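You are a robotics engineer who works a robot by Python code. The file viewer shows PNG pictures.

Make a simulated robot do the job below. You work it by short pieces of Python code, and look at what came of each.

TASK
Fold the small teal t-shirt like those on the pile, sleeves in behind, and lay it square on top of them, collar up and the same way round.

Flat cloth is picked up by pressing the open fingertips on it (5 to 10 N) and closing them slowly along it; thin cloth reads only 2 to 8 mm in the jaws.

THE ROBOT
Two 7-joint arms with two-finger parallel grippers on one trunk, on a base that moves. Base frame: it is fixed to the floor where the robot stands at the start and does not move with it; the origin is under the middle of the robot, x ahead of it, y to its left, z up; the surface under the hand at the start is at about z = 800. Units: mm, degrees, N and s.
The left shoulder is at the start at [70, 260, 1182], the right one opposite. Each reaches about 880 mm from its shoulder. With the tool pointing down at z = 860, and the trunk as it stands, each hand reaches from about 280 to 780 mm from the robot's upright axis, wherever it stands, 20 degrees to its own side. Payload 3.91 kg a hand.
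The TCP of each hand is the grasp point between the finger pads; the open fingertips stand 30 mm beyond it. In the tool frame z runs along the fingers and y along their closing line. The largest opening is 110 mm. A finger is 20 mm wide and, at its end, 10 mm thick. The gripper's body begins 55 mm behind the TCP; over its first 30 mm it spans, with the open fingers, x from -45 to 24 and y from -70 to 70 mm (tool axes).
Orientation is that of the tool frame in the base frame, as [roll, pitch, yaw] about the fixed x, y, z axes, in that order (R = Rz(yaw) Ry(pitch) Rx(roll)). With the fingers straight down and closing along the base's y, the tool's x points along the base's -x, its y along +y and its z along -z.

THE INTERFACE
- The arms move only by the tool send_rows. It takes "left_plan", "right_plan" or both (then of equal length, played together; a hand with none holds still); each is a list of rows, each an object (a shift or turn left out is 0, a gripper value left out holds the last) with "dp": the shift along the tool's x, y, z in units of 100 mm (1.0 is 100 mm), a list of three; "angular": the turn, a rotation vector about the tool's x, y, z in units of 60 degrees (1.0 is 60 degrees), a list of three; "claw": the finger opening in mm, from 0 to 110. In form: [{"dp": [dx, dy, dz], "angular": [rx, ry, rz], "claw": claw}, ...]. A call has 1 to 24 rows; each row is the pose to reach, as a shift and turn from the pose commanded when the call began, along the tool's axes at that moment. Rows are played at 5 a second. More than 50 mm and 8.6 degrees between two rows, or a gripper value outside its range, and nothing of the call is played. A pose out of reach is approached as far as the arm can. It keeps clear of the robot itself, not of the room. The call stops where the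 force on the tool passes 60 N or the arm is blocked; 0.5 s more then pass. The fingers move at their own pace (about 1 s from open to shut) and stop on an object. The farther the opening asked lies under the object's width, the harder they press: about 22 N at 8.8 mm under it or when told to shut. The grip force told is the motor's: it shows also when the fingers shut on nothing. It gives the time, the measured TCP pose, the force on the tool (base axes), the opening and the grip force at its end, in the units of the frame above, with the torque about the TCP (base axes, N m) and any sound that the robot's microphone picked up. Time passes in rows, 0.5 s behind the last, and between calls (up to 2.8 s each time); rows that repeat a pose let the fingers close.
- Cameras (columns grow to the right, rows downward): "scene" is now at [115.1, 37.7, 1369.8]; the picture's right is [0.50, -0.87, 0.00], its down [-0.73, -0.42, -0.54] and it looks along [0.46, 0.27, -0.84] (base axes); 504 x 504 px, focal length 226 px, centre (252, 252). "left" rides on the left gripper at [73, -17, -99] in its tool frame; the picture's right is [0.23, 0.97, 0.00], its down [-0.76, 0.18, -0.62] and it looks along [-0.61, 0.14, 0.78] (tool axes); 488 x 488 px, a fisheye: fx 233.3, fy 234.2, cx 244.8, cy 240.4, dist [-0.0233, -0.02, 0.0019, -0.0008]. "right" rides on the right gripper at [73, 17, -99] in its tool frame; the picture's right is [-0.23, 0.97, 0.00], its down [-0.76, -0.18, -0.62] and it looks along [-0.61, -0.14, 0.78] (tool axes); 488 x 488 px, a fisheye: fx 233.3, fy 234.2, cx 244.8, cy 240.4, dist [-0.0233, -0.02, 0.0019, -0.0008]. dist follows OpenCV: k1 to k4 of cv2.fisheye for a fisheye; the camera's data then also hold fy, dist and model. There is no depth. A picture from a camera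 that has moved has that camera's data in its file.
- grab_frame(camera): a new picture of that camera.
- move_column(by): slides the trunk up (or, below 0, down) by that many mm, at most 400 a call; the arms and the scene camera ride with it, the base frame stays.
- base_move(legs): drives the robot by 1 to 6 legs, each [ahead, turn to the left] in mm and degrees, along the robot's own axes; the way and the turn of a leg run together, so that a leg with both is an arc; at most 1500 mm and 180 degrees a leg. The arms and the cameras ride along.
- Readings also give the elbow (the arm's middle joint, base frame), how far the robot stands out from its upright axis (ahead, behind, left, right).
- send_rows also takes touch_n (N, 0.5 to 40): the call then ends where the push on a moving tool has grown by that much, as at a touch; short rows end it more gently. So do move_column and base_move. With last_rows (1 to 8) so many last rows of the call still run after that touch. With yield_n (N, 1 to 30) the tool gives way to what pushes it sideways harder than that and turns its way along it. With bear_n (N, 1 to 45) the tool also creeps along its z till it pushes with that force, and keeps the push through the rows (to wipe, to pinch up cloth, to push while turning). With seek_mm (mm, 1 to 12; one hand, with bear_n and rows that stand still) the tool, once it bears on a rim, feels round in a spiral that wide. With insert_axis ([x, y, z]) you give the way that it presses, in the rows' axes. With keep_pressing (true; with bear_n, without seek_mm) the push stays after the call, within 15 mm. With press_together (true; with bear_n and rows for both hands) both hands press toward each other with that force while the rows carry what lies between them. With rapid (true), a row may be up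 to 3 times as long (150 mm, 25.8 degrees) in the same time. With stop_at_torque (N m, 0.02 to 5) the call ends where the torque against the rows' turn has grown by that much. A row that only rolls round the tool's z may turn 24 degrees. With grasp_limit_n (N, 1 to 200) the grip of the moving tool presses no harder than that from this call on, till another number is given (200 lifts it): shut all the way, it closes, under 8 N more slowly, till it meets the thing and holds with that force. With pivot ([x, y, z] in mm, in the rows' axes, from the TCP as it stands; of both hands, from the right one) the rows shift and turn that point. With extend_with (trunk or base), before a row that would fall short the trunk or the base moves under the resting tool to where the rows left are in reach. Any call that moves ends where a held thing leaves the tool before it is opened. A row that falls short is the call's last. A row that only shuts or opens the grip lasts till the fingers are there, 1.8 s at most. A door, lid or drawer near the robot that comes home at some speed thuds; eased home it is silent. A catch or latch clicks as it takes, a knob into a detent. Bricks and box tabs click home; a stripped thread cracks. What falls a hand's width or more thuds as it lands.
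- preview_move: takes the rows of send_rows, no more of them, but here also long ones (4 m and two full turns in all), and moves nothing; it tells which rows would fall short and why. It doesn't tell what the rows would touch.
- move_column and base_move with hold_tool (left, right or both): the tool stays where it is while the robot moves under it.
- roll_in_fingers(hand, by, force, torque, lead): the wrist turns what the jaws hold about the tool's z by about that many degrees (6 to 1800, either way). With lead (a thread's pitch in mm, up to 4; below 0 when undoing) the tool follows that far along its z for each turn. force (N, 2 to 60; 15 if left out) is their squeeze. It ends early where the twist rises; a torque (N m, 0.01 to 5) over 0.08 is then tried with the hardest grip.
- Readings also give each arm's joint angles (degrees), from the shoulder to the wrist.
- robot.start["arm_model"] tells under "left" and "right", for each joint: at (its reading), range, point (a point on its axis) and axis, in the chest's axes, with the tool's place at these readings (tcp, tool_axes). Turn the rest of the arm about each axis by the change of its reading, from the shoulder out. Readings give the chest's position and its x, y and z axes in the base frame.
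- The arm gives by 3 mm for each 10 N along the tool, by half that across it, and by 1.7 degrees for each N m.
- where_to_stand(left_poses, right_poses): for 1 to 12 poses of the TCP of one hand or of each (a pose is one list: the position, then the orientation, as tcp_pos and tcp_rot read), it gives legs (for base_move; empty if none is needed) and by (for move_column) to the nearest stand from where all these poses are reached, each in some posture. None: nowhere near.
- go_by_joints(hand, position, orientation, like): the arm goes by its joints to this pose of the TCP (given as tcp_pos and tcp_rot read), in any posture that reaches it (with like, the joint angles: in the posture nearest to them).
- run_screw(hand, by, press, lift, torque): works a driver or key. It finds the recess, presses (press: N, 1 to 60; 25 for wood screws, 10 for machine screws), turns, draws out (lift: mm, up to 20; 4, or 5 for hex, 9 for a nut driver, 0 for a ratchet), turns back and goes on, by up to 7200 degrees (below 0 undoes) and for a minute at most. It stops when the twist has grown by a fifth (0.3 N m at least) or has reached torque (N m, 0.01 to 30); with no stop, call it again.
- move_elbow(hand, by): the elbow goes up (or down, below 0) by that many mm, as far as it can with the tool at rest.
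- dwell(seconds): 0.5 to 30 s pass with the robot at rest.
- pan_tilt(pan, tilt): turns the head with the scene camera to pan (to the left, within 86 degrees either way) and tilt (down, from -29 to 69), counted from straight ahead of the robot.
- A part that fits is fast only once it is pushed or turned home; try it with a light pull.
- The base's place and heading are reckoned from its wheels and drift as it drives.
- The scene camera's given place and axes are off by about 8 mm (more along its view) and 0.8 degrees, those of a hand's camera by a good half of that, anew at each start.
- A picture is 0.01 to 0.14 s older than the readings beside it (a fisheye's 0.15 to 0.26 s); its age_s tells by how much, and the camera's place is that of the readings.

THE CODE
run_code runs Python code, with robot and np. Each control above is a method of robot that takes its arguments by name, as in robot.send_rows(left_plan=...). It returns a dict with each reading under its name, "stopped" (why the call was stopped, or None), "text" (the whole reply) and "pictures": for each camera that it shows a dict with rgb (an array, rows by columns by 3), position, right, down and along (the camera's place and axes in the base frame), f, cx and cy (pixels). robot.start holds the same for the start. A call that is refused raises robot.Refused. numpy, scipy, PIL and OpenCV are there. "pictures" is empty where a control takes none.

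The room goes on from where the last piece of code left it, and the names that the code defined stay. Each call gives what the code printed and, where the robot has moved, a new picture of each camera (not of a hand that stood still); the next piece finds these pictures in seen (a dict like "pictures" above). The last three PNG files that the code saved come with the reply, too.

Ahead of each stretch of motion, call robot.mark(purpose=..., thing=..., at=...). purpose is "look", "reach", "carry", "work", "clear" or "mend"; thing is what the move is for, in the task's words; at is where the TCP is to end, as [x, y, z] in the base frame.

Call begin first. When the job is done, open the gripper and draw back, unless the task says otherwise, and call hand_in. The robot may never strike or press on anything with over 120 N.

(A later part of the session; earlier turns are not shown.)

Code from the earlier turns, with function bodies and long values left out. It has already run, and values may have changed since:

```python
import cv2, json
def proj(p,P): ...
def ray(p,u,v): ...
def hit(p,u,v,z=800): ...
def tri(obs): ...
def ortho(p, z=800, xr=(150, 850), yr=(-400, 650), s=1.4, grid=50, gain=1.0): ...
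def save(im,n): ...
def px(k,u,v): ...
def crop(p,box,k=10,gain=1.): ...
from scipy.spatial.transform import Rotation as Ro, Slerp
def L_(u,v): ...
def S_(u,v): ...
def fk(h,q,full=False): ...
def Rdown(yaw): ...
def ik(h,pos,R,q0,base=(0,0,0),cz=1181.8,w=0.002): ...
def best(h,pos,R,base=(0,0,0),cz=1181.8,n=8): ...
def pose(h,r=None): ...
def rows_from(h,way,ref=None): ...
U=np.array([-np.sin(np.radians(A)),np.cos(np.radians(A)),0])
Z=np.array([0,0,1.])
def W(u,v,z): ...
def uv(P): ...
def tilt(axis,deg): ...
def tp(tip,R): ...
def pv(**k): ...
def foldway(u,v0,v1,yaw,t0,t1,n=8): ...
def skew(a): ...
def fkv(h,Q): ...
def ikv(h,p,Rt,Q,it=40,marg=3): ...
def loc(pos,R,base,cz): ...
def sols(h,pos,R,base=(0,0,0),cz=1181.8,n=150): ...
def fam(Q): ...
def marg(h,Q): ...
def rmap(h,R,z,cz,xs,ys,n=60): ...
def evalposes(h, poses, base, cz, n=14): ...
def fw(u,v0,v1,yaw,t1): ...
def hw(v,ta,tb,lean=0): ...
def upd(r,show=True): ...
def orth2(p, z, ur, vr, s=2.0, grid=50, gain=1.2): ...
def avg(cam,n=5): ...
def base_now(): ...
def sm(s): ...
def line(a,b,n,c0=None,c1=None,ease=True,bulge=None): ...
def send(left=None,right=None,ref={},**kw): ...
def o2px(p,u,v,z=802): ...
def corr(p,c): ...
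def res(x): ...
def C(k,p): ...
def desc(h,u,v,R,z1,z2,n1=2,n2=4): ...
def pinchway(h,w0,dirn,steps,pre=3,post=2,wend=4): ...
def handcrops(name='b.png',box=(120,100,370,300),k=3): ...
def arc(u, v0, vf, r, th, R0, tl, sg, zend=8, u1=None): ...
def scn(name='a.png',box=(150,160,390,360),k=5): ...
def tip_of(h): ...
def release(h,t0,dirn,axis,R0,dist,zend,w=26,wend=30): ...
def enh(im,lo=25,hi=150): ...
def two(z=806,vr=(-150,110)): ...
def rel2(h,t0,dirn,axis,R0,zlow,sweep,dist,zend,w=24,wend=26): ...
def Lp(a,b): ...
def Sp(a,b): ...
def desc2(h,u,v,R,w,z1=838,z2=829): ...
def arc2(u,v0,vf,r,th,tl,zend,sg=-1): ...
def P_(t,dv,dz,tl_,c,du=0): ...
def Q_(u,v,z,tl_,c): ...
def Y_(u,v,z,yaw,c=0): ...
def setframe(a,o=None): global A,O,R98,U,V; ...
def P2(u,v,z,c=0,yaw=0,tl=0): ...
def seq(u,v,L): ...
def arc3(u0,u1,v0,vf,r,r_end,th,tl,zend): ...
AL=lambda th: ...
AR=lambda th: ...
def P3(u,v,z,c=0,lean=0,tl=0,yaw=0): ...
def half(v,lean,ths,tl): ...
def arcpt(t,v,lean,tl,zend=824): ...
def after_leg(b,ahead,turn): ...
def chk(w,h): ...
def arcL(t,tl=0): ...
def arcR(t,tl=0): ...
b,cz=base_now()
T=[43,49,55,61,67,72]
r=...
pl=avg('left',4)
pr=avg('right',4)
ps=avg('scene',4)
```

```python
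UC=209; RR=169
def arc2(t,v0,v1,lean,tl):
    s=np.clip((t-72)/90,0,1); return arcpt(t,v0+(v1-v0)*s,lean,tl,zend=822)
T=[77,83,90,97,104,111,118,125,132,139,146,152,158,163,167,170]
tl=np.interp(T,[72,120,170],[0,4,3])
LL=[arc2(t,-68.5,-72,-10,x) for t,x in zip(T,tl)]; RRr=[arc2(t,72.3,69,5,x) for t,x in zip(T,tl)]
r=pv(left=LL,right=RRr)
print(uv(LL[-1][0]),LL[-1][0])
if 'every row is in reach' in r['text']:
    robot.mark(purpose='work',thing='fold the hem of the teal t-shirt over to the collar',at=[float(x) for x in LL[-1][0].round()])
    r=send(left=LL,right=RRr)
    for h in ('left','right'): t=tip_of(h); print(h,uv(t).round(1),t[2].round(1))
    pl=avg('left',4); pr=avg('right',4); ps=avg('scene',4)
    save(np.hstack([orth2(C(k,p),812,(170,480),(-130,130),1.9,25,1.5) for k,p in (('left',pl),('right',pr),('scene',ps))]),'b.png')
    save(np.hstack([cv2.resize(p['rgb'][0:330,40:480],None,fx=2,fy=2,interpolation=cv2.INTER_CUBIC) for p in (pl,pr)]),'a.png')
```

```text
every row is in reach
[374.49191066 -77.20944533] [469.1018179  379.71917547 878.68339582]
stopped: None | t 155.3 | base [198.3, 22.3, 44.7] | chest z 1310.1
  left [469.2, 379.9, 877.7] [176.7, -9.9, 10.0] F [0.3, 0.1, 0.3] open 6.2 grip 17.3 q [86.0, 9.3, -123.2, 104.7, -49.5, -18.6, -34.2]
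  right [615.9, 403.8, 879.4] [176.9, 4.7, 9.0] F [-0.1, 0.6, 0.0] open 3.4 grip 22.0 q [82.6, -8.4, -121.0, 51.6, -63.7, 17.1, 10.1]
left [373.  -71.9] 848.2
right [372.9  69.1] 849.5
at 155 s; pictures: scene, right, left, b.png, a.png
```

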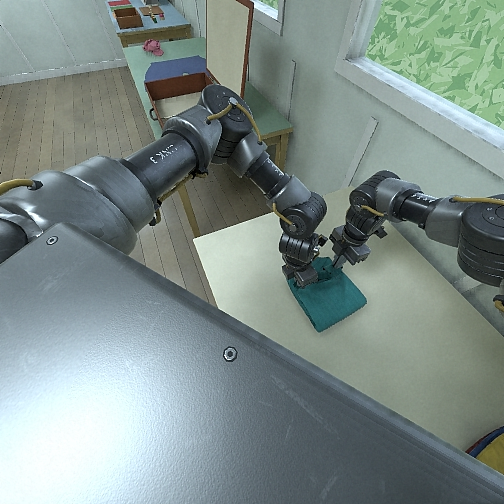

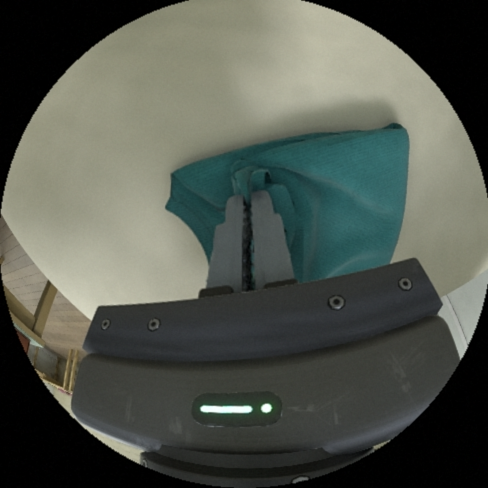

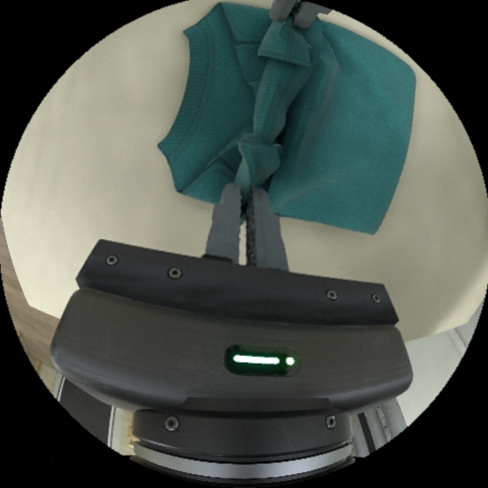

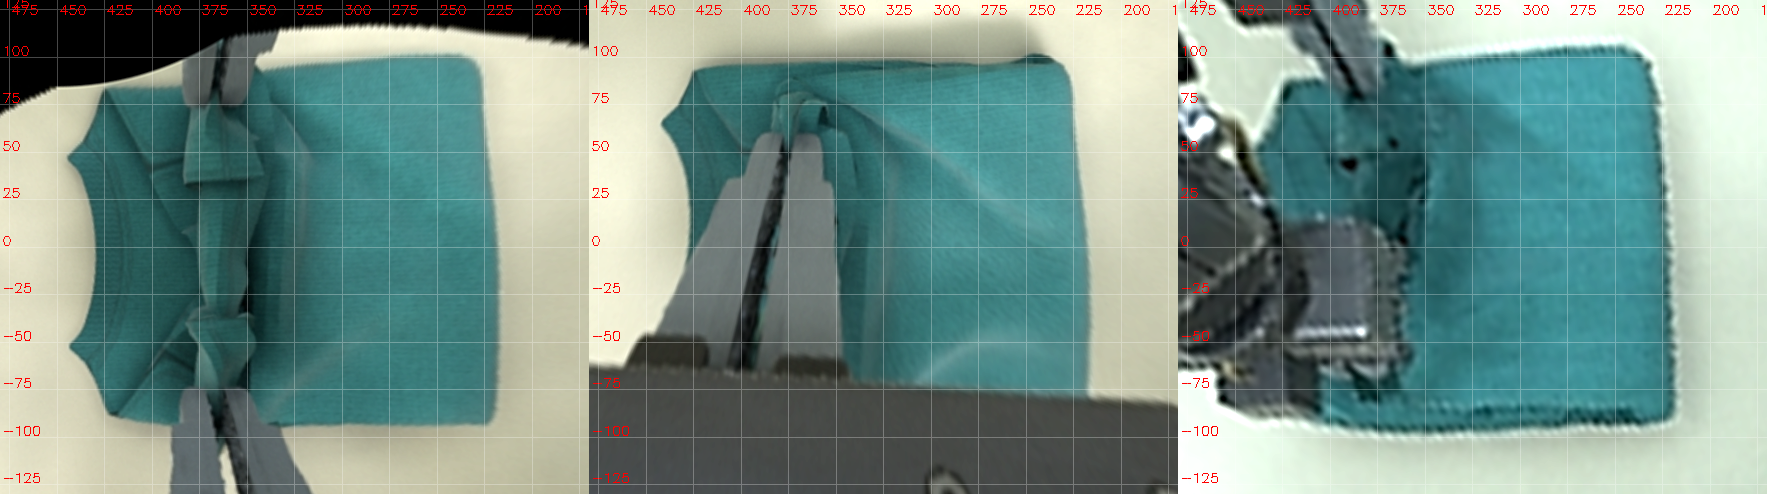

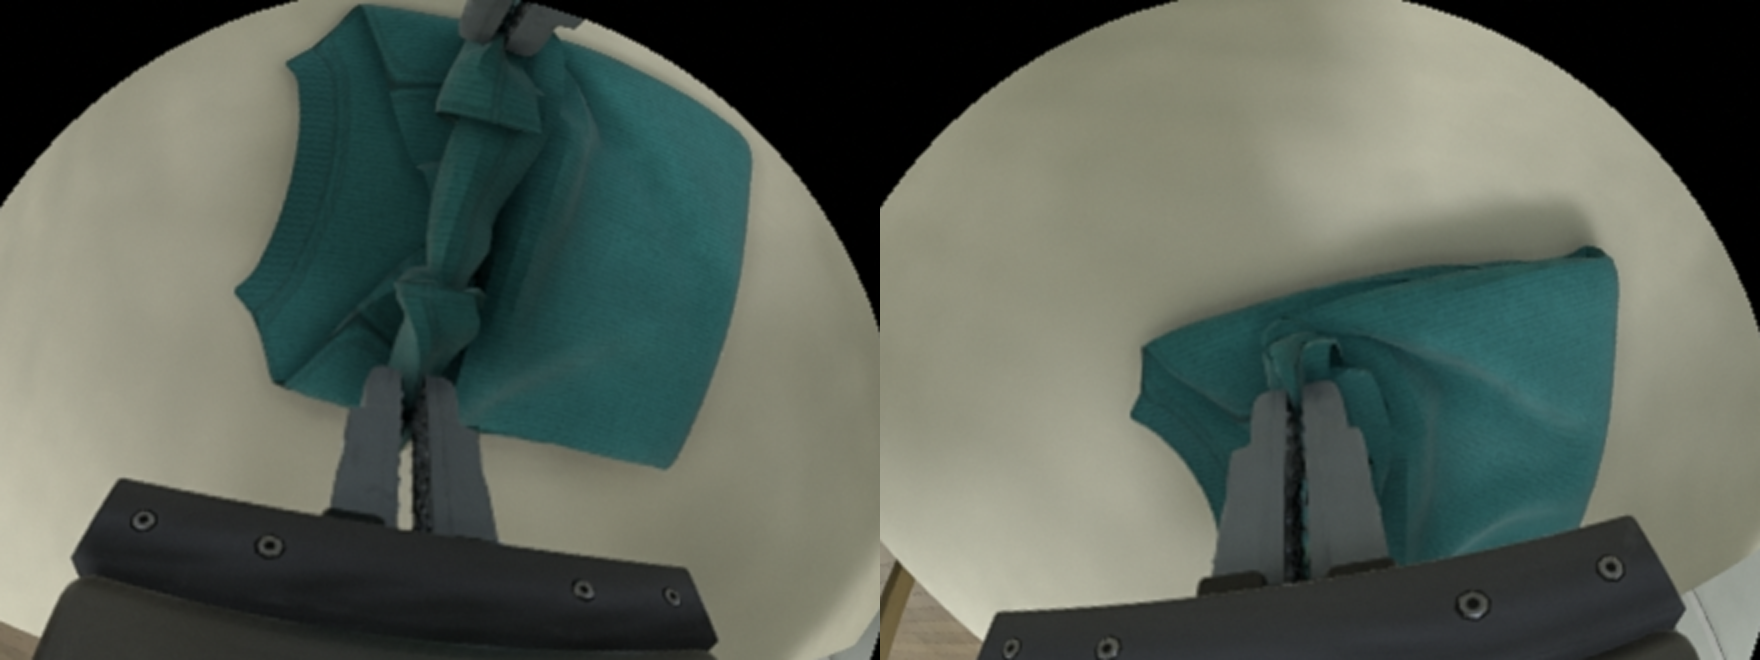

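```python
def rel(v,lean,u0):
    w=[P3(u0,v,842,0,lean,3),P3(u0+1,v,835,0,lean,3),P3(u0+1,v,831,0,lean,3),
       P3(u0+1,v,831,24,lean,3),P3(u0+1,v,831,46,lean,3),P3(u0+2,v,831,46,lean,3),
       P3(u0+12,v,831,46,lean,2),P3(u0+24,v,831,46,lean,1),P3(u0+36,v,831,46,lean,0),P3(u0+48,v,832,46,lean,-1),P3(u0+56,v,838,46,lean,-2),P3(u0+58,v,852,46,lean,-3),P3(u0+54,v,872,46,lean,-3)]
    return w
LL=rel(-72,-10,374); RRr=rel(69,5,372)
r=pv(left=LL,right=RRr)
if 'every row is in reach' in r['text']:
    robot.mark(purpose='work',thing='lay the hem of the teal t-shirt down at the collar',at=[float(x) for x in LL[-1][0].round()])
    r=send(left=LL,right=RRr)
    for h in ('left','right'): t=tip_of(h); print(h,uv(t).round(1),t[2].round(1))
    pl=avg('left',4); pr=avg('right',4); ps=avg('scene',4)
    save(np.hstack([orth2(C(k,p),815,(170,480),(-130,130),1.9,25,1.5) for k,p in (('left',pl),('right',pr),('scene',ps))]),'b.png')
    save(np.hstack([cv2.resize(p['rgb'][0:330,40:480],None,fx=2,fy=2,interpolation=cv2.INTER_CUBIC) for p in (pl,pr)]),'a.png')
```

```text
every row is in reach
stopped: None | t 164.3 | base [198.3, 22.3, 44.7] | chest z 1306.0
  left [461.1, 430.7, 903.4] [-176.6, -10.1, 8.5] F [-0.1, 0.1, 0.4] open 46.2 grip 0.0 q [91.7, 11.4, -124.9, 106.9, -53.2, -18.2, -34.1]
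  right [607.1, 452.9, 901.3] [-177.1, 5.2, 9.6] F [0.2, 0.4, -0.1] open 46.4 grip 0.1 q [83.6, -12.2, -119.4, 43.7, -61.8, 20.0, 7.3]
left [427.8 -71.6] 873.9
right [425.9  68.1] 871.5
at 164 s; pictures: scene, right, left, b.png, a.png
```

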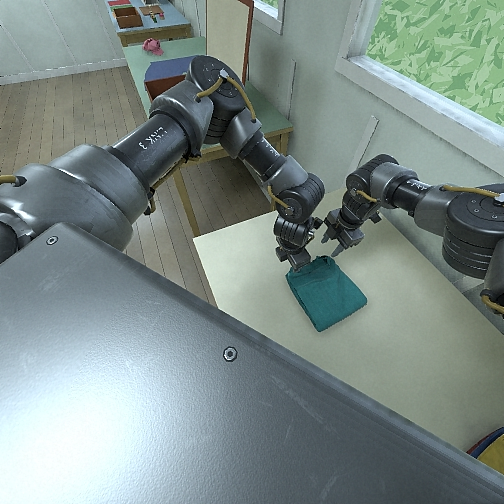

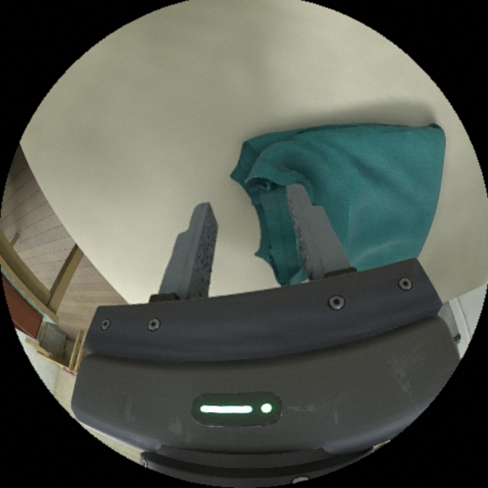

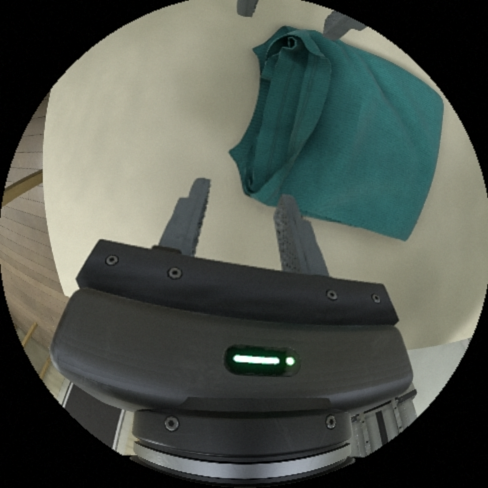

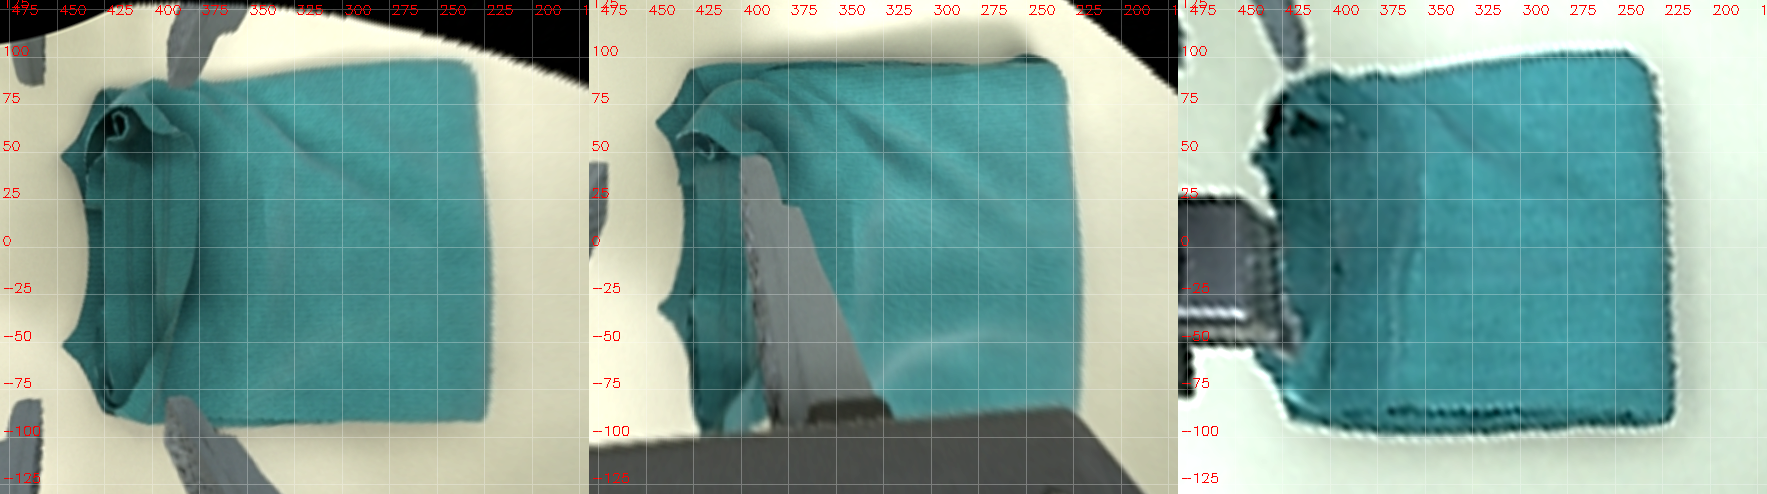

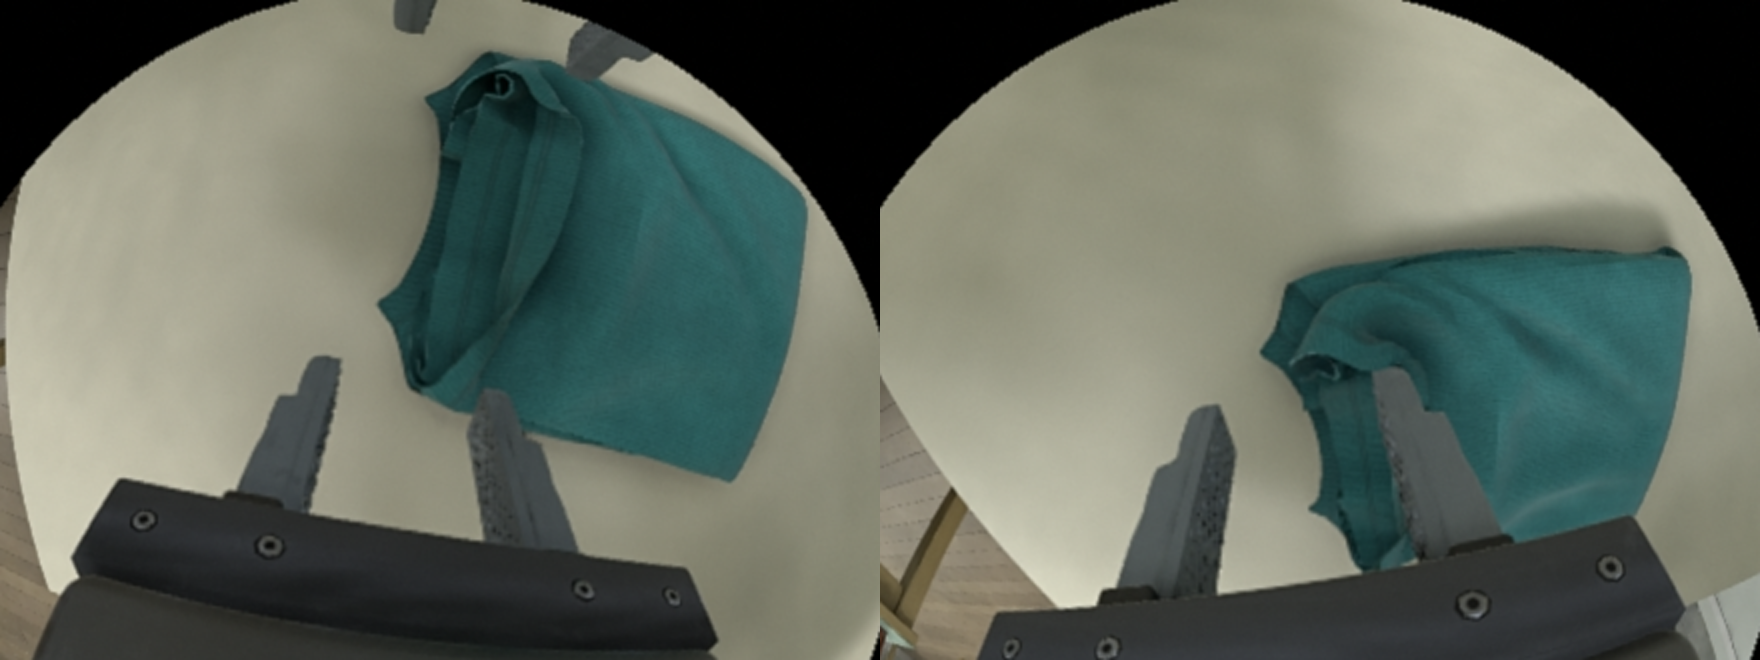

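```python
b,cz=base_now(); print(b,cz)
def ev(h,ps,bb,cz): return evalposes(h,[p[:2] for p in ps],bb,cz)[0].round().astype(int)
pk=[(235,840,-12),(240,808,-15),(252,811,-30),(252,812,-40),(290,900,-25),(330,1000,-5),(330,1080,0),(270,1085,0)]
for ah in (0,40):
  for hd in (20,25,30,35,40,44):
    bb=after_leg(b,ah,hd-b[2])
    print(ah,hd,'L',ev('left',[P3(u,77,z,0,3,t) for u,z,t in pk],bb,cz),'R',ev('right',[P3(u,-69,z,0,-7,t) for u,z,t in pk],bb,cz))
```

```text
(197.5, 24.3, np.float64(44.797427730243676)) 1306.0
0 20 L [ 15  14   3 -24  13  20  21  23] R [ 12  16  27  36  15 -30 -42  -8]
0 25 L [ 11   8 -13 -42   7  20  22  25] R [ 15  16  31  37  16 -11 -22   4]
0 30 L [  5   2 -30 -58   3  21  22  20] R [16 20 35 33 19  4 -2  9]
0 35 L [ -8   2 -46  -9 -16  16  20  14] R [20 23 32 30 23  8  6 13]
0 40 L [-27 -11 -17 -30 -35  10  13   8] R [22 26 29 27 24 12 11 17]
0 44 L [-42 -29 -34 -46 -50   4   7  -2] R [21 24 26 25 21 15 14 20]
40 20 L [ 15  14   4 -25  12  22  23  26] R [ 10  13  28  35  12 -33 -43 -11]
40 25 L [ 12   8 -12 -43   7  23  25  26] R [ 13  13  32  32  13 -15 -23   4]
40 30 L [  6   4 -30 -60   3  23  25  21] R [15 16 31 29 16  3 -4  8]
40 35 L [ -4 -11 -47 -76 -15  18  22  16] R [16 20 27 26 18  7  6 12]
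40 40 L [-23 -29 -63 -22 -34  11  16  10] R [18 21 24 23 19 10 10 15]
40 44 L [-39 -43 -25 -38 -49   7  10   4] R [19 20 21 21 15 12 14 16]
at 164 s; pictures: none, as the robot has not moved
```

```python
pk=[(235,840,-12),(240,808,-15),(252,811,-30),(252,812,-40),(262,880,-28),(265,980,-12),(255,1080,0),(200,1085,0)]
for hd in (10,13,16,19):
    bb=after_leg(b,0,hd-b[2])
    print(hd,'L',ev('left',[P3(u,77,z,0,3,t) for u,z,t in pk],bb,cz),'R',ev('right',[P3(u,-69,z,0,-7,t) for u,z,t in pk],bb,cz))
AP=7.9; OP=np.array([764.6,-95.4,0.])
def Q3(u,v,z,c=0,lean=0,tl=0,yaw=0):
    Up=np.array([-np.sin(np.radians(AP)),np.cos(np.radians(AP)),0]); Vp=np.array([Up[1],-Up[0],0])
    R=tilt(-Vp,tl)@tilt(Up,lean)@Rdown(AP+yaw); return (tp(OP+u*Up+v*Vp+z*Z,R),R,c)
ly=[(-240,1085,0),(-225,1045,5),(-170,990,15),(-110,930,25),(-60,885,33),(-30,865,40),(-30,865,30),(15,885,30)]
for ah in (0,40,70):
  for hd in (-8,-12,-16,-20,-24):
    bb=after_leg((b[0],b[1],15),ah,hd-15)
    print(ah,hd,'L',ev('left',[Q3(u,73,z,0,3,t) for u,z,t in ly],bb,cz),'R',ev('right',[Q3(u,-73,z,0,-7,t) for u,z,t in ly],bb,cz))
```

```text
10 L [17 15  6  3 11 18 23 25] R [  5   8  19  27  14 -12 -38  -6]
13 L [16 15  5  2 11 19 23 25] R [  7  10  21  30  16  -3 -27   3]
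16 L [ 16  15   5 -10  11  19  24  26] R [ 10  13  24  32  19   4 -15   5]
19 L [ 15  14   5 -21   8  19  24  26] R [11 15 26 35 20  6 -4  8]
0 -8 L [-148 -127  -59   -3   17   27   20   30] R [ 20  19  17  10   7 -11   7   2]
0 -12 L [-125 -104  -38    9   26   35   28   38] R [ 22  20  16  10   5 -24   4 -12]
0 -16 L [-105  -76  -20   18   34   42   36   42] R [ 21  21  17  10  -1 -36  -3 -25]
0 -20 L [-81 -59 -11  27  41  46  39  43] R [ 21  21  19   9 -14 -47   4 -38]
0 -24 L [-68 -47   9  35  42  47  41  43] R [ 20  21  18   5 -26 -57   6 -50]
40 -8 L [-142 -120  -51    7   23   32   26   35] R [ 20  20  18  11   8 -12   6   2]
40 -12 L [-113  -88  -26   16   31   39   33   41] R [ 20  21  18  12   4 -24   4 -12]
40 -16 L [-87 -64  -4  24  38  45  39  43] R [ 23  22  18  11   2 -36  -4 -24]
40 -20 L [-67 -44   8  31  40  47  40  43] R [ 24  23  18  10 -12 -47 -14 -37]
40 -24 L [-51 -28  17  37  40  47  42  43] R [ 23  24  18   7 -24 -58  -3 -49]
70 -8 L [-139 -117  -47   11   26   35   29   37] R [ 21  20  16  12   7 -13   6   2]
70 -12 L [-108  -83  -21   19   33   41   35   42] R [ 21  21  18  13   4 -26   4 -13]
70 -16 L [-81 -58   3  26  39  47  41  43] R [ 23  22  20  12   2 -37  -5 -25]
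70 -20 L [-59 -35  12  33  41  47  41  43] R [ 23  23  19  10 -13 -49 -17 -37]
70 -24 L [-40 -16  21  37  40  48  42  44] R [ 25  24  19   7 -25 -60 -19 -49]
at 164 s; pictures: none, as the robot has not moved
```

```python
for czz in (1306,1380):
 for tl0,lnL,lnR in ((20,3,-7),(30,3,-7),(25,-5,-15)):
  ly=[(-240,1080,tl0),(-225,1045,tl0),(-170,990,tl0),(-110,930,28),(-60,885,30),(-30,865,30),(15,885,25)]
  for ah,hd in ((60,-12),(60,-17),(60,-22)):
    bb=after_leg((b[0],b[1],14),ah,hd-14)
    print(czz,tl0,lnL,ah,hd,'L',ev('left',[Q3(u,73,z,0,lnL,t) for u,z,t in ly],bb,czz),'R',ev('right',[Q3(u,-73,z,0,lnR,t) for u,z,t in ly],bb,czz))
```

```text
1306 20 3 60 -12 L [-49 -41  -5  21  31  35  38] R [16 16 16 11  6  4  3]
1306 20 3 60 -17 L [-17  -9  11  30  38  41  40] R [ 16  17  18   8   3  -7 -12]
1306 20 3 60 -22 L [ 5  9 22 38 40 42 40] R [ 19  18  18   7  -9 -22 -28]
1306 30 3 60 -12 L [-34  -8  12  21  31  35  38] R [10 12 10 11  6  4  3]
1306 30 3 60 -17 L [ 6 10 22 30 38 41 40] R [ 13  12  12   8   3  -7 -12]
1306 30 3 60 -22 L [17 21 31 38 40 42 40] R [ 15  12  11   7  -9 -22 -28]
1306 25 -5 60 -12 L [-51 -48   9  23  32  36  39] R [15 12 13 11  6  3  2]
1306 25 -5 60 -17 L [ 2  6 19 31 38 43 40] R [ 16  16  15   8   4  -5 -10]
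1306 25 -5 60 -22 L [13 17 28 38 39 44 40] R [ 18  17  17   8  -4 -17  -8]
1380 20 3 60 -12 L [-53 -46 -14  17  27  31  36] R [16 16 14 10  7  4  3]
1380 20 3 60 -17 L [-21 -14   8  27  36  39  40] R [ 16  17  15  10   3  -4 -10]
1380 20 3 60 -22 L [ 4  7 20 36 44 44 42] R [ 15  18  16   6  -6 -17   7]
1380 30 3 60 -12 L [-43 -18   8  17  27  31  36] R [12 10 10 10  7  4  3]
1380 30 3 60 -17 L [ 5  8 19 27 36 39 40] R [ 12  11  10  10   3  -4 -10]
1380 30 3 60 -22 L [16 19 29 36 44 44 42] R [ 12  13   9   6  -6 -17   7]
1380 25 -5 60 -12 L [-54 -50   6  21  29  33  38] R [14 14 12 10  7  4  3]
1380 25 -5 60 -17 L [-3  4 17 29 37 41 43] R [15 15 12 10  5  2  9]
1380 25 -5 60 -22 L [13 16 27 36 45 48 44] R [16 16 14  8  2 -8 11]
at 164 s; pictures: none, as the robot has not moved
```

```python
robot.mark(purpose='reach',thing='fold edge of the teal t-shirt',at=[631,243,903])
r=upd(robot.base_move(legs=[[0,-30.5]]))
for h in ('left','right'): t=tip_of(h); print(h,uv(t).round(1),t[2].round(1))
pl=avg('left',4); pr=avg('right',4); ps=avg('scene',4)
save(np.hstack([orth2(C(k,p),812,(170,480),(-130,130),1.9,25,1.5) for k,p in (('left',pl),('right',pr),('scene',ps))]),'b.png')
```

```text
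stopped: None | t 166.4 | base [195.2, 24.0, 13.9] | chest z 1306.0
  left [632.6, 237.2, 902.7] [-176.6, -10.1, -22.5] F [-0.3, 0.3, 0.3] open 46.2 grip 0.0 q [91.6, 11.4, -124.9, 106.8, -53.2, -18.2, -34.2]
  right [769.5, 181.0, 901.2] [-177.2, 5.2, -21.4] F [0.4, 0.2, 0.0] open 46.4 grip 0.0 q [83.5, -12.2, -119.3, 43.6, -61.8, 20.0, 7.2]
left [206.2  66.5] 873.2
right [132.5 185.5] 871.4
at 166 s; pictures: scene, right, left, b.png
```

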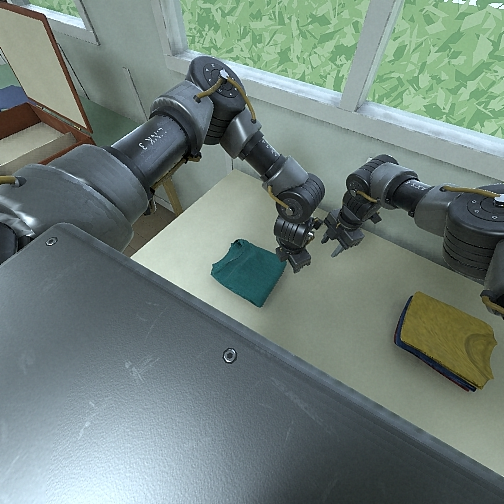

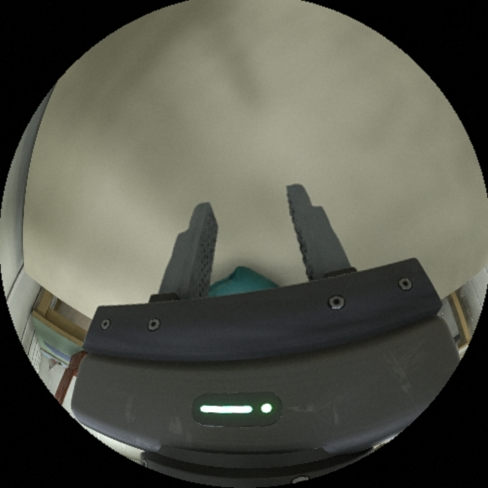

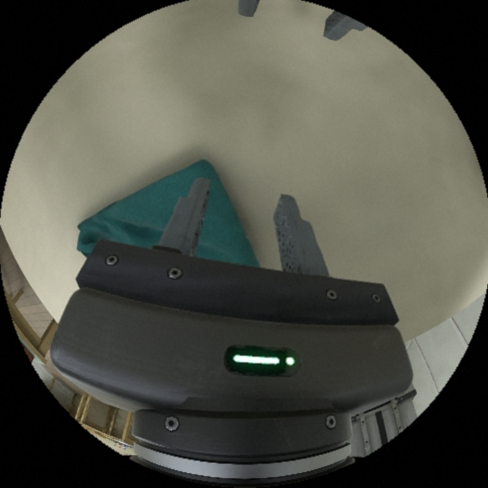

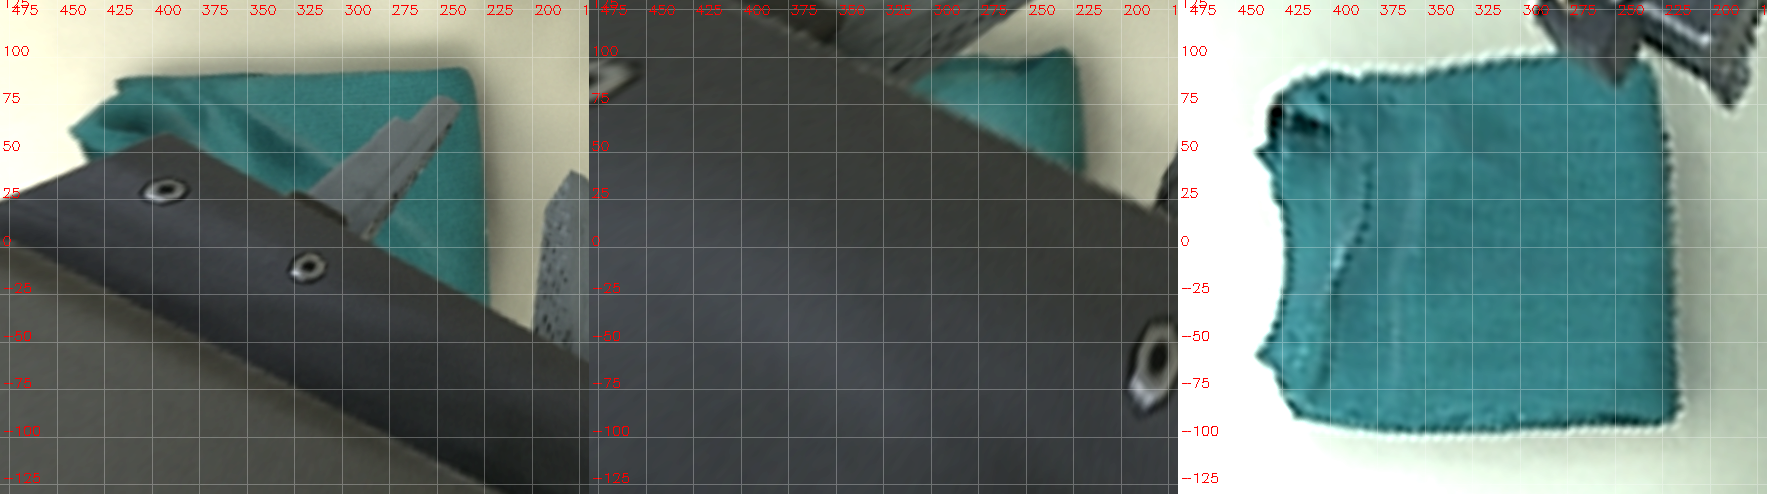

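```python
def jaw(uu,v,w,phi,lean,zlow=800.,cmd=None):
    # uu: u of the upper finger's inner corner; lower finger's outer corner at zlow
    a=np.radians(phi); ut=uu-w/2*np.cos(a); zt=zlow+(w/2+10)*np.sin(a)+10*abs(np.sin(np.radians(lean)))
    return P3(ut,v,zt,w if cmd is None else cmd,lean,-phi)
gL=jaw(231+33,74,42,12.2,3,835); gR=jaw(222+33,-71,42,12.2,-7,835)
n=17
p0,R0=pose('right'); sl=Slerp([0,1],Ro.from_matrix([R0,gR[1]]))
c1=W(20,120,905); c2=W(10,-110,900)
def bez(t): return (1-t)**3*p0+3*t*(1-t)**2*c1+3*t*t*(1-t)*c2+t**3*gR[0]
tt=np.linspace(0,1,400); Ls=np.r_[0,np.cumsum(np.linalg.norm(np.diff([bez(t) for t in tt],axis=0),axis=1))]
ss=[.5*s+.5*sm(s) for s in np.linspace(0,1,n+1)[1:]]
RRr=[(bez(np.interp(s*Ls[-1],Ls,tt)),sl(s).as_matrix(),42) for s in ss]
LL=line(pose('left'),gL[:2],n,46,42,bulge=20*U+np.array([0,0,6]))
def handpts(h,p,R):
    g=np.array([[x,y,z] for x in (-45,-10,24) for y in np.linspace(-70,70,7) for z in (-55,-85)]+
      [[48*np.cos(a),48*np.sin(a),z] for a in np.linspace(0,6.28,12) for z in (-110,-140,-170,-200,-230)]+
      [[73+dx,(-17 if h=='left' else 17)+dy,-99+dz] for dx in (-20,20) for dy in (-20,20) for dz in (-25,10)],float)
    return p+g@R.T
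from scipy.spatial.distance import cdist
print([int(cdist(handpts('left',*a[:2]),handpts('right',*b_[:2])).min()) for a,b_ in zip(LL,RRr)])
chk(RRr,'right'); r=pv(left=LL,right=RRr)
```

```text
[36, 31, 20, 33, 46, 28, 42, 52, 52, 42, 39, 57, 46, 32, 33, 30, 31]
right [(14, np.float64(1.1)), (18, np.float64(1.4)), (21, np.float64(1.7)), (24, np.float64(1.9)), (27, np.float64(2.1)), (28, np.float64(2.2)), (30, np.float64(2.3)), (30, np.float64(2.4)), (31, np.float64(2.4)), (30, np.float64(2.4)), (30, np.float64(2.3)), (28, np.float64(2.2)), (27, np.float64(2.1)), (24, np.float64(1.9)), (21, np.float64(1.7)), (18, np.float64(1.4)), (14, np.float64(1.1))]
every row is in reach
at 166 s; pictures: scene
```

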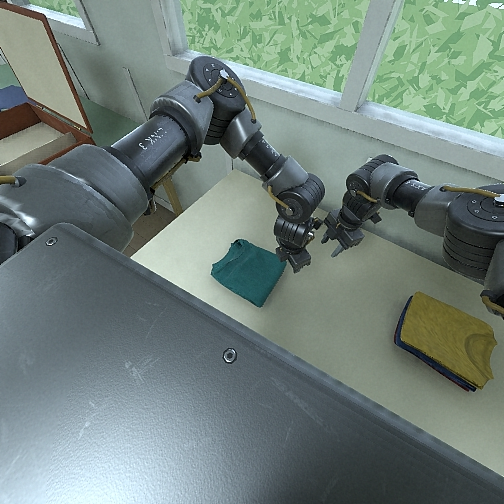

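```python
PS1=avg('scene',6)
c1=W(-10,160,905); c2=W(10,-125,900)
Ls=np.r_[0,np.cumsum(np.linalg.norm(np.diff([bez(t) for t in tt],axis=0),axis=1))]
RRr=[(bez(np.interp(s*Ls[-1],Ls,tt)),sl(s).as_matrix(),42) for s in ss]
LL=line(pose('left'),gL[:2],12,46,42,bulge=14*U+np.array([0,0,6])); LL+=[LL[-1]]*(n-12)
d=[int(cdist(handpts('left',*a[:2]),handpts('right',*b_[:2])).min()) for a,b_ in zip(LL,RRr)]; print(d)
r=pv(left=LL,right=RRr)
if 'every row is in reach' in r['text'] and min(d)>=24:
    robot.mark(purpose='reach',thing='fold edge of the teal t-shirt',at=[float(x) for x in gR[0].round()])
    r=send(left=LL,right=RRr)
    for h in ('left','right'): t=tip_of(h); print(h,uv(t).round(1),t[2].round(1))
    pl=avg('left',4); pr=avg('right',4)
    save(np.hstack([orth2(C(k,p),810,(180,330),(-130,130),3.3,25,1.5) for k,p in (('left',pl),('right',pr))]),'b.png')
    save(np.hstack([cv2.resize(p['rgb'][0:330,40:480],None,fx=2,fy=2,interpolation=cv2.INTER_CUBIC) for p in (pl,pr)]),'a.png')
```

```text
[40, 39, 33, 49, 52, 37, 48, 50, 49, 40, 55, 70, 53, 46, 41, 32, 31]
every row is in reach
stopped: None | t 170.2 | base [195.2, 24.0, 13.9] | chest z 1306.2
  left [642.0, 268.4, 871.7] [-167.9, 2.7, 9.9] F [-0.6, 0.1, -0.1] open 43.2 grip 0.0 q [86.6, 3.9, -124.5, 86.0, -67.6, -0.8, -11.2]
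  right [495.2, 235.2, 872.2] [-167.7, -6.7, 7.6] F [0.3, 0.0, 0.2] open 42.4 grip 0.0 q [74.9, -17.6, -112.3, 93.4, -64.4, -26.8, 23.8]
left [243.  74.] 842.4
right [233.9 -71.2] 843.1
at 170 s; pictures: scene, right, left, b.png, a.png
```

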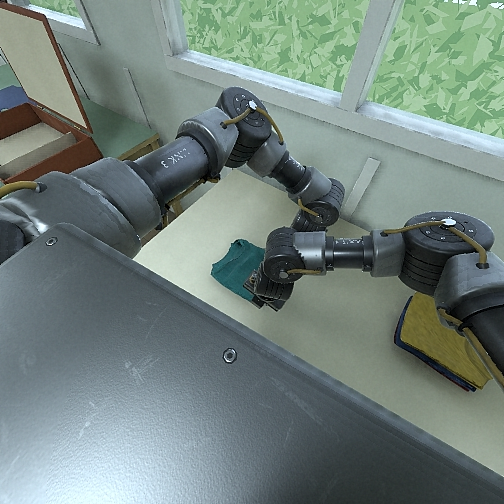

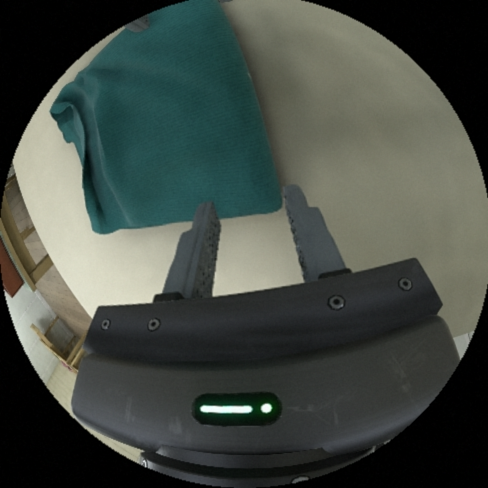

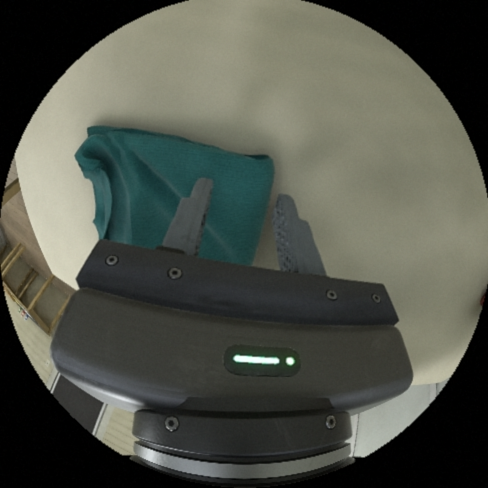

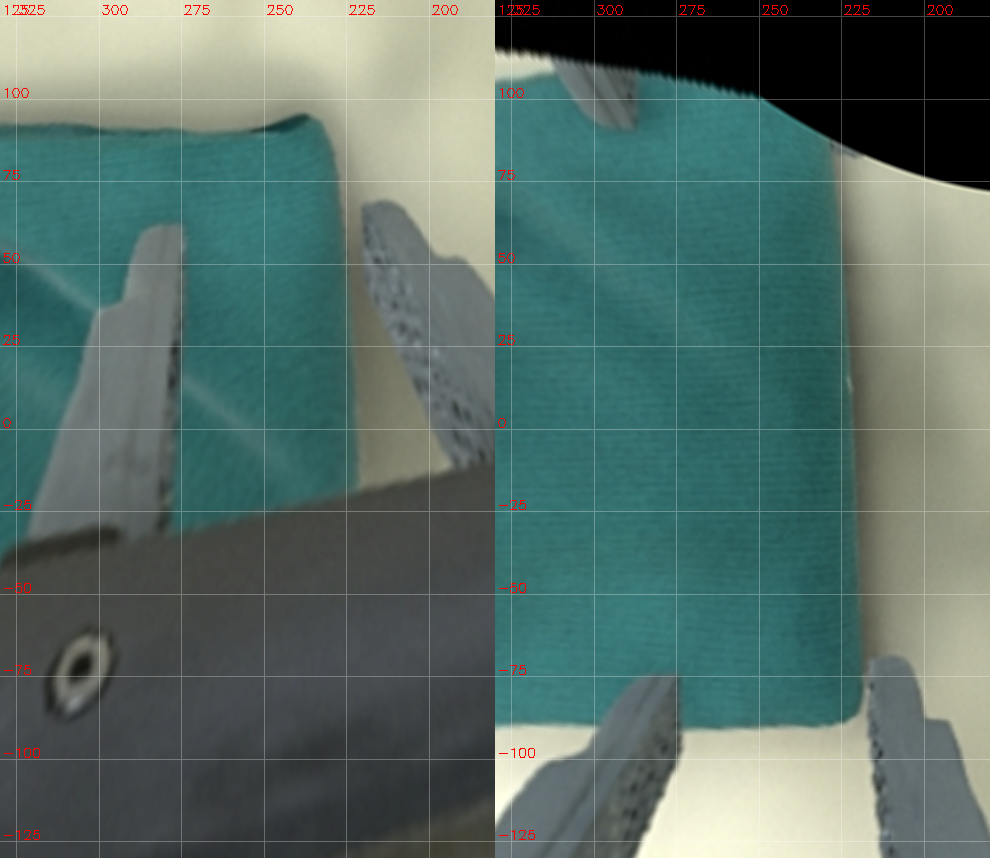

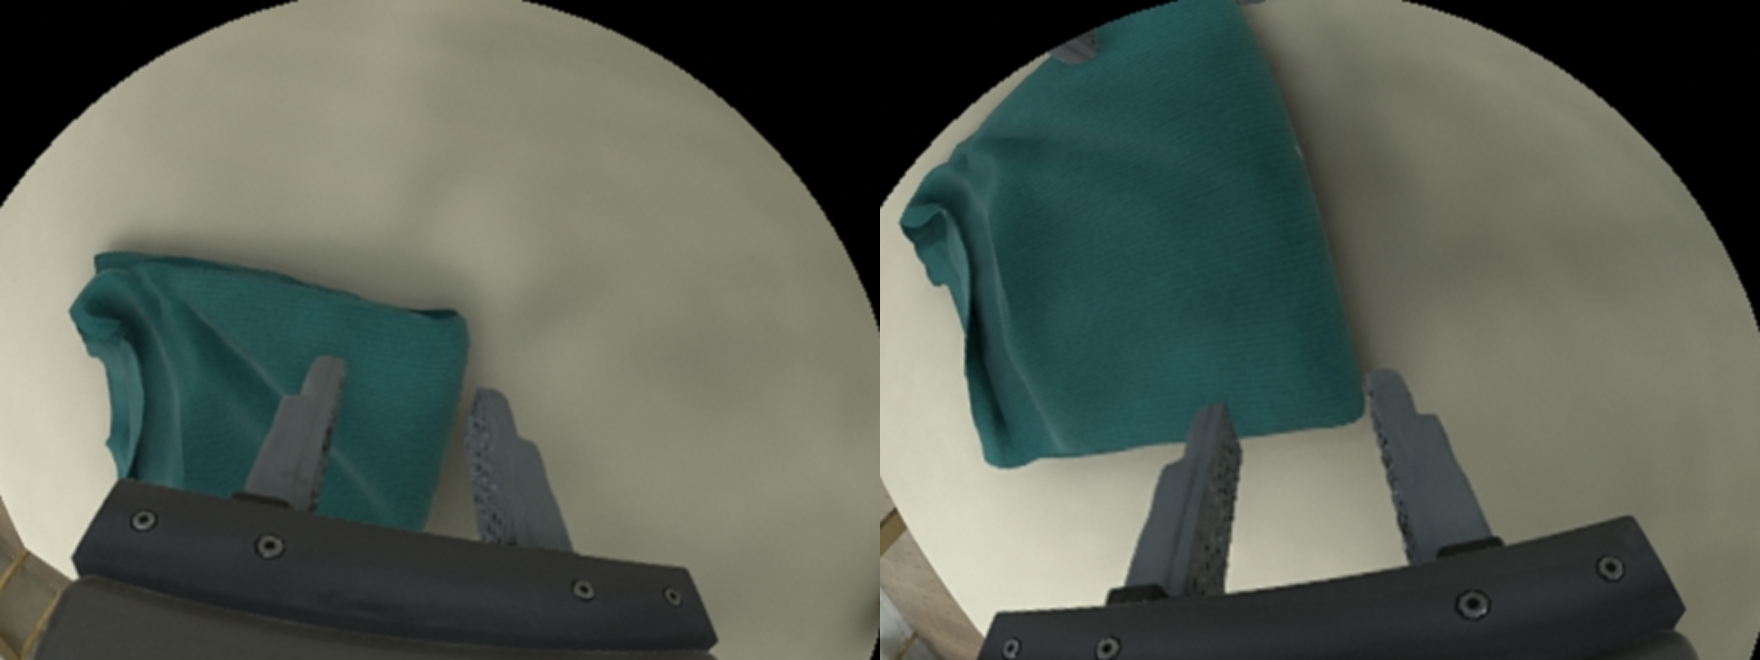

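```python
ph=lambda w: np.degrees(np.arcsin(11/(w+10)))
gL=jaw(228+42,75,50,ph(50),3,802); gR=jaw(219.5+34,-70,42,ph(42),-7,802)
wsR=[42,42,42,38,34,30,26,22,18.5,15.5,13,11,11,11]; wsL=[50,50,50,45,40,35,30,25,21,17,13.5,11,11,11]
uL=np.interp(wsL,[11,50],[228+33,228+42])
cm=lambda ws:[w if i<len(ws)-3 else 0 for i,w in enumerate(ws)]
LL=[jaw(u,75,w,ph(w),3,802,c) for u,w,c in zip(uL,wsL,cm(wsL))]; RRr=[jaw(253.5,-70,w,ph(w),-7,802,c) for w,c in zip(wsR,cm(wsR))]
dL=line(pose('left'),gL[:2],4,48,50); dR=line(pose('right'),gR[:2],4,42,42)
r=pv(left=dL+LL,right=dR+RRr)
if 'every row is in reach' in r['text']:
    robot.mark(purpose='reach',thing='fold edge of the teal t-shirt',at=[float(x) for x in gR[0].round()])
    r=send(left=dL,right=dR)
    for h in ('left','right'): t=tip_of(h); print(h,uv(t).round(1),t[2].round(1))
    pl=avg('left',2); pr=avg('right',2)
    save(np.hstack([cv2.resize(p['rgb'][60:300,120:380],None,fx=3,fy=3,interpolation=cv2.INTER_CUBIC) for p in (pl,pr)]),'a.png')
```

```text
every row is in reach
stopped: None | t 171.6 | base [195.2, 24.0, 13.9] | chest z 1306.2
  left [642.7, 271.8, 838.6] [-169.1, 3.3, 9.8] F [-0.6, 0.1, 0.3] open 49.3 grip 0.0 q [82.9, 3.8, -125.9, 81.2, -64.5, -1.5, -14.9]
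  right [497.1, 234.6, 838.4] [-167.7, -6.8, 8.1] F [0.7, 0.0, 0.5] open 42.4 grip 0.3 q [69.3, -16.3, -112.7, 88.6, -62.4, -29.8, 16.6]
left [245.6  74.9] 809.2
right [233.1 -69.4] 809.3
at 172 s; pictures: scene, right, left, a.png
```

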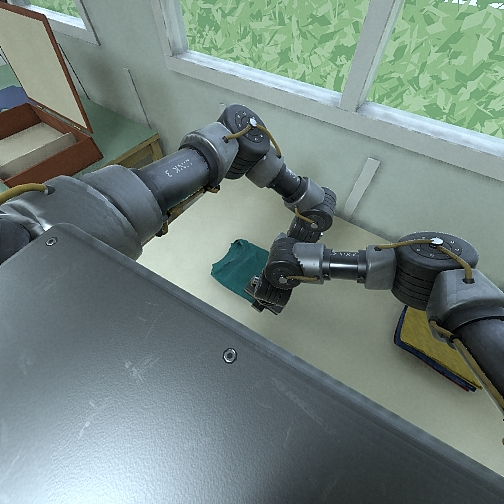

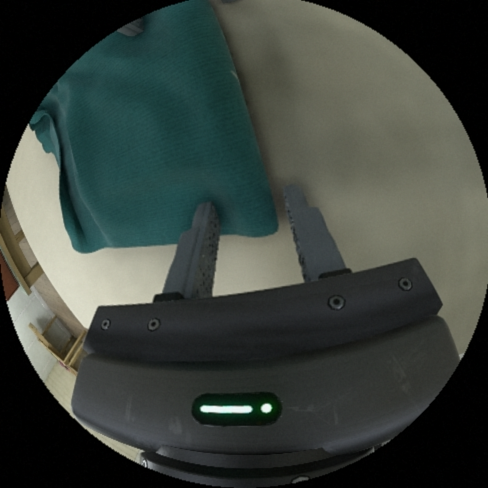

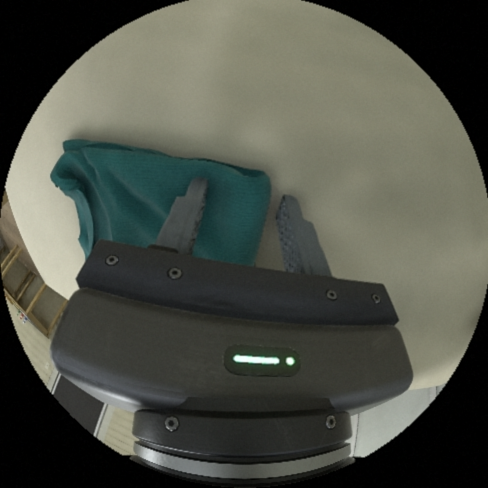

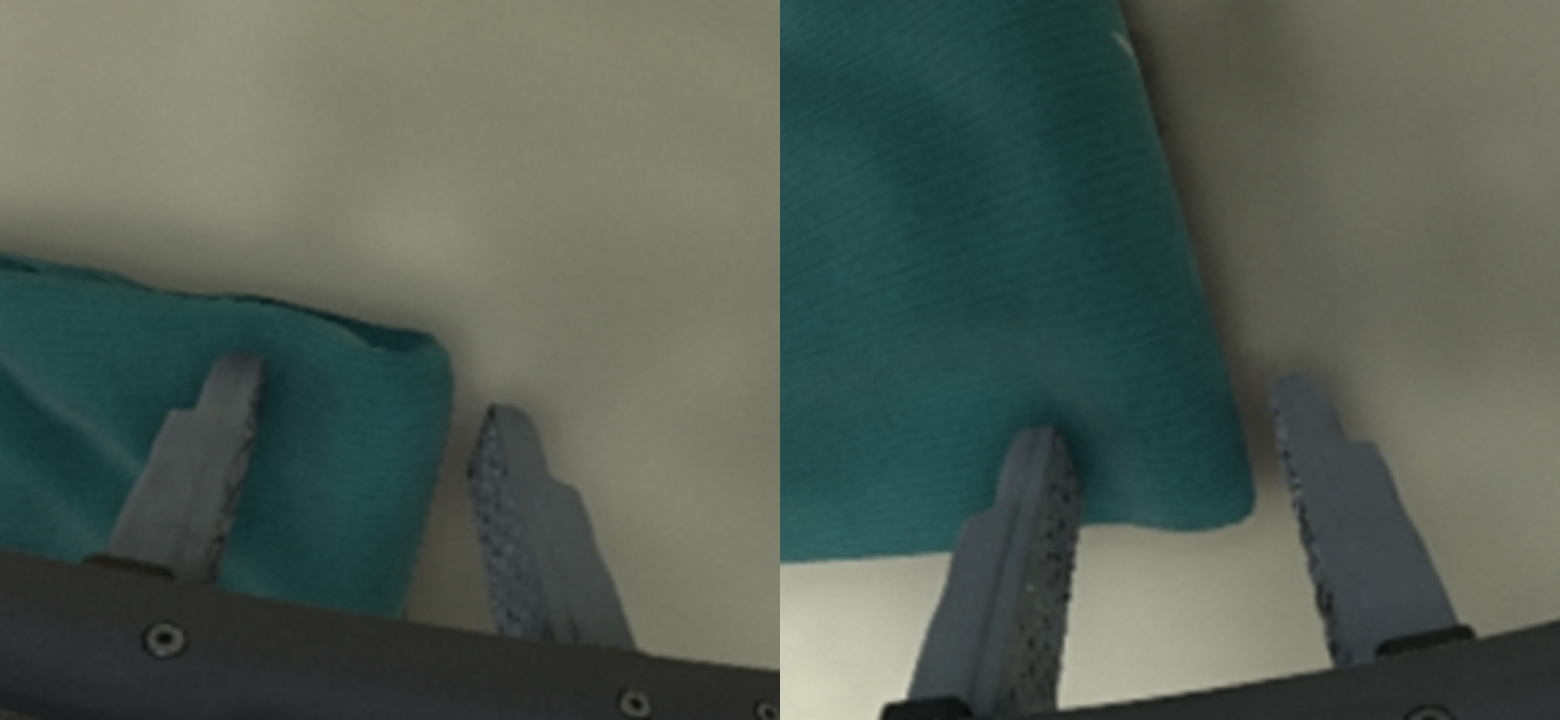

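```python
robot.mark(purpose='work',thing='grip the fold edge of the teal t-shirt',at=[float(x) for x in RRr[-1][0].round()])
r=send(left=LL,right=RRr,bear_n=5)
for h in ('left','right'): t=tip_of(h); print(h,uv(t).round(1),t[2].round(1))
pl=avg('left',3); pr=avg('right',3)
save(np.hstack([cv2.resize(p['rgb'][60:300,120:380],None,fx=3,fy=3,interpolation=cv2.INTER_CUBIC) for p in (pl,pr)]),'a.png')
```

```text
stopped: None | t 174.9 | base [195.2, 24.0, 13.9] | chest z 1306.3
  left [641.7, 271.9, 833.6] [-148.4, 2.4, 11.1] F [-1.7, -2.0, 5.7] open 8.8 grip 20.7 q [78.6, -12.1, -134.0, 64.4, -79.0, 2.5, -12.5]
  right [495.2, 241.6, 834.8] [-148.1, -6.4, 5.2] F [0.7, -0.4, 4.5] open 8.2 grip 20.6 q [64.8, -4.1, -115.5, 97.7, -33.2, -39.9, -1.8]
left [255.9  74.1] 808.1
right [249.6 -69.8] 809.5
at 175 s; pictures: scene, right, left, a.png
```

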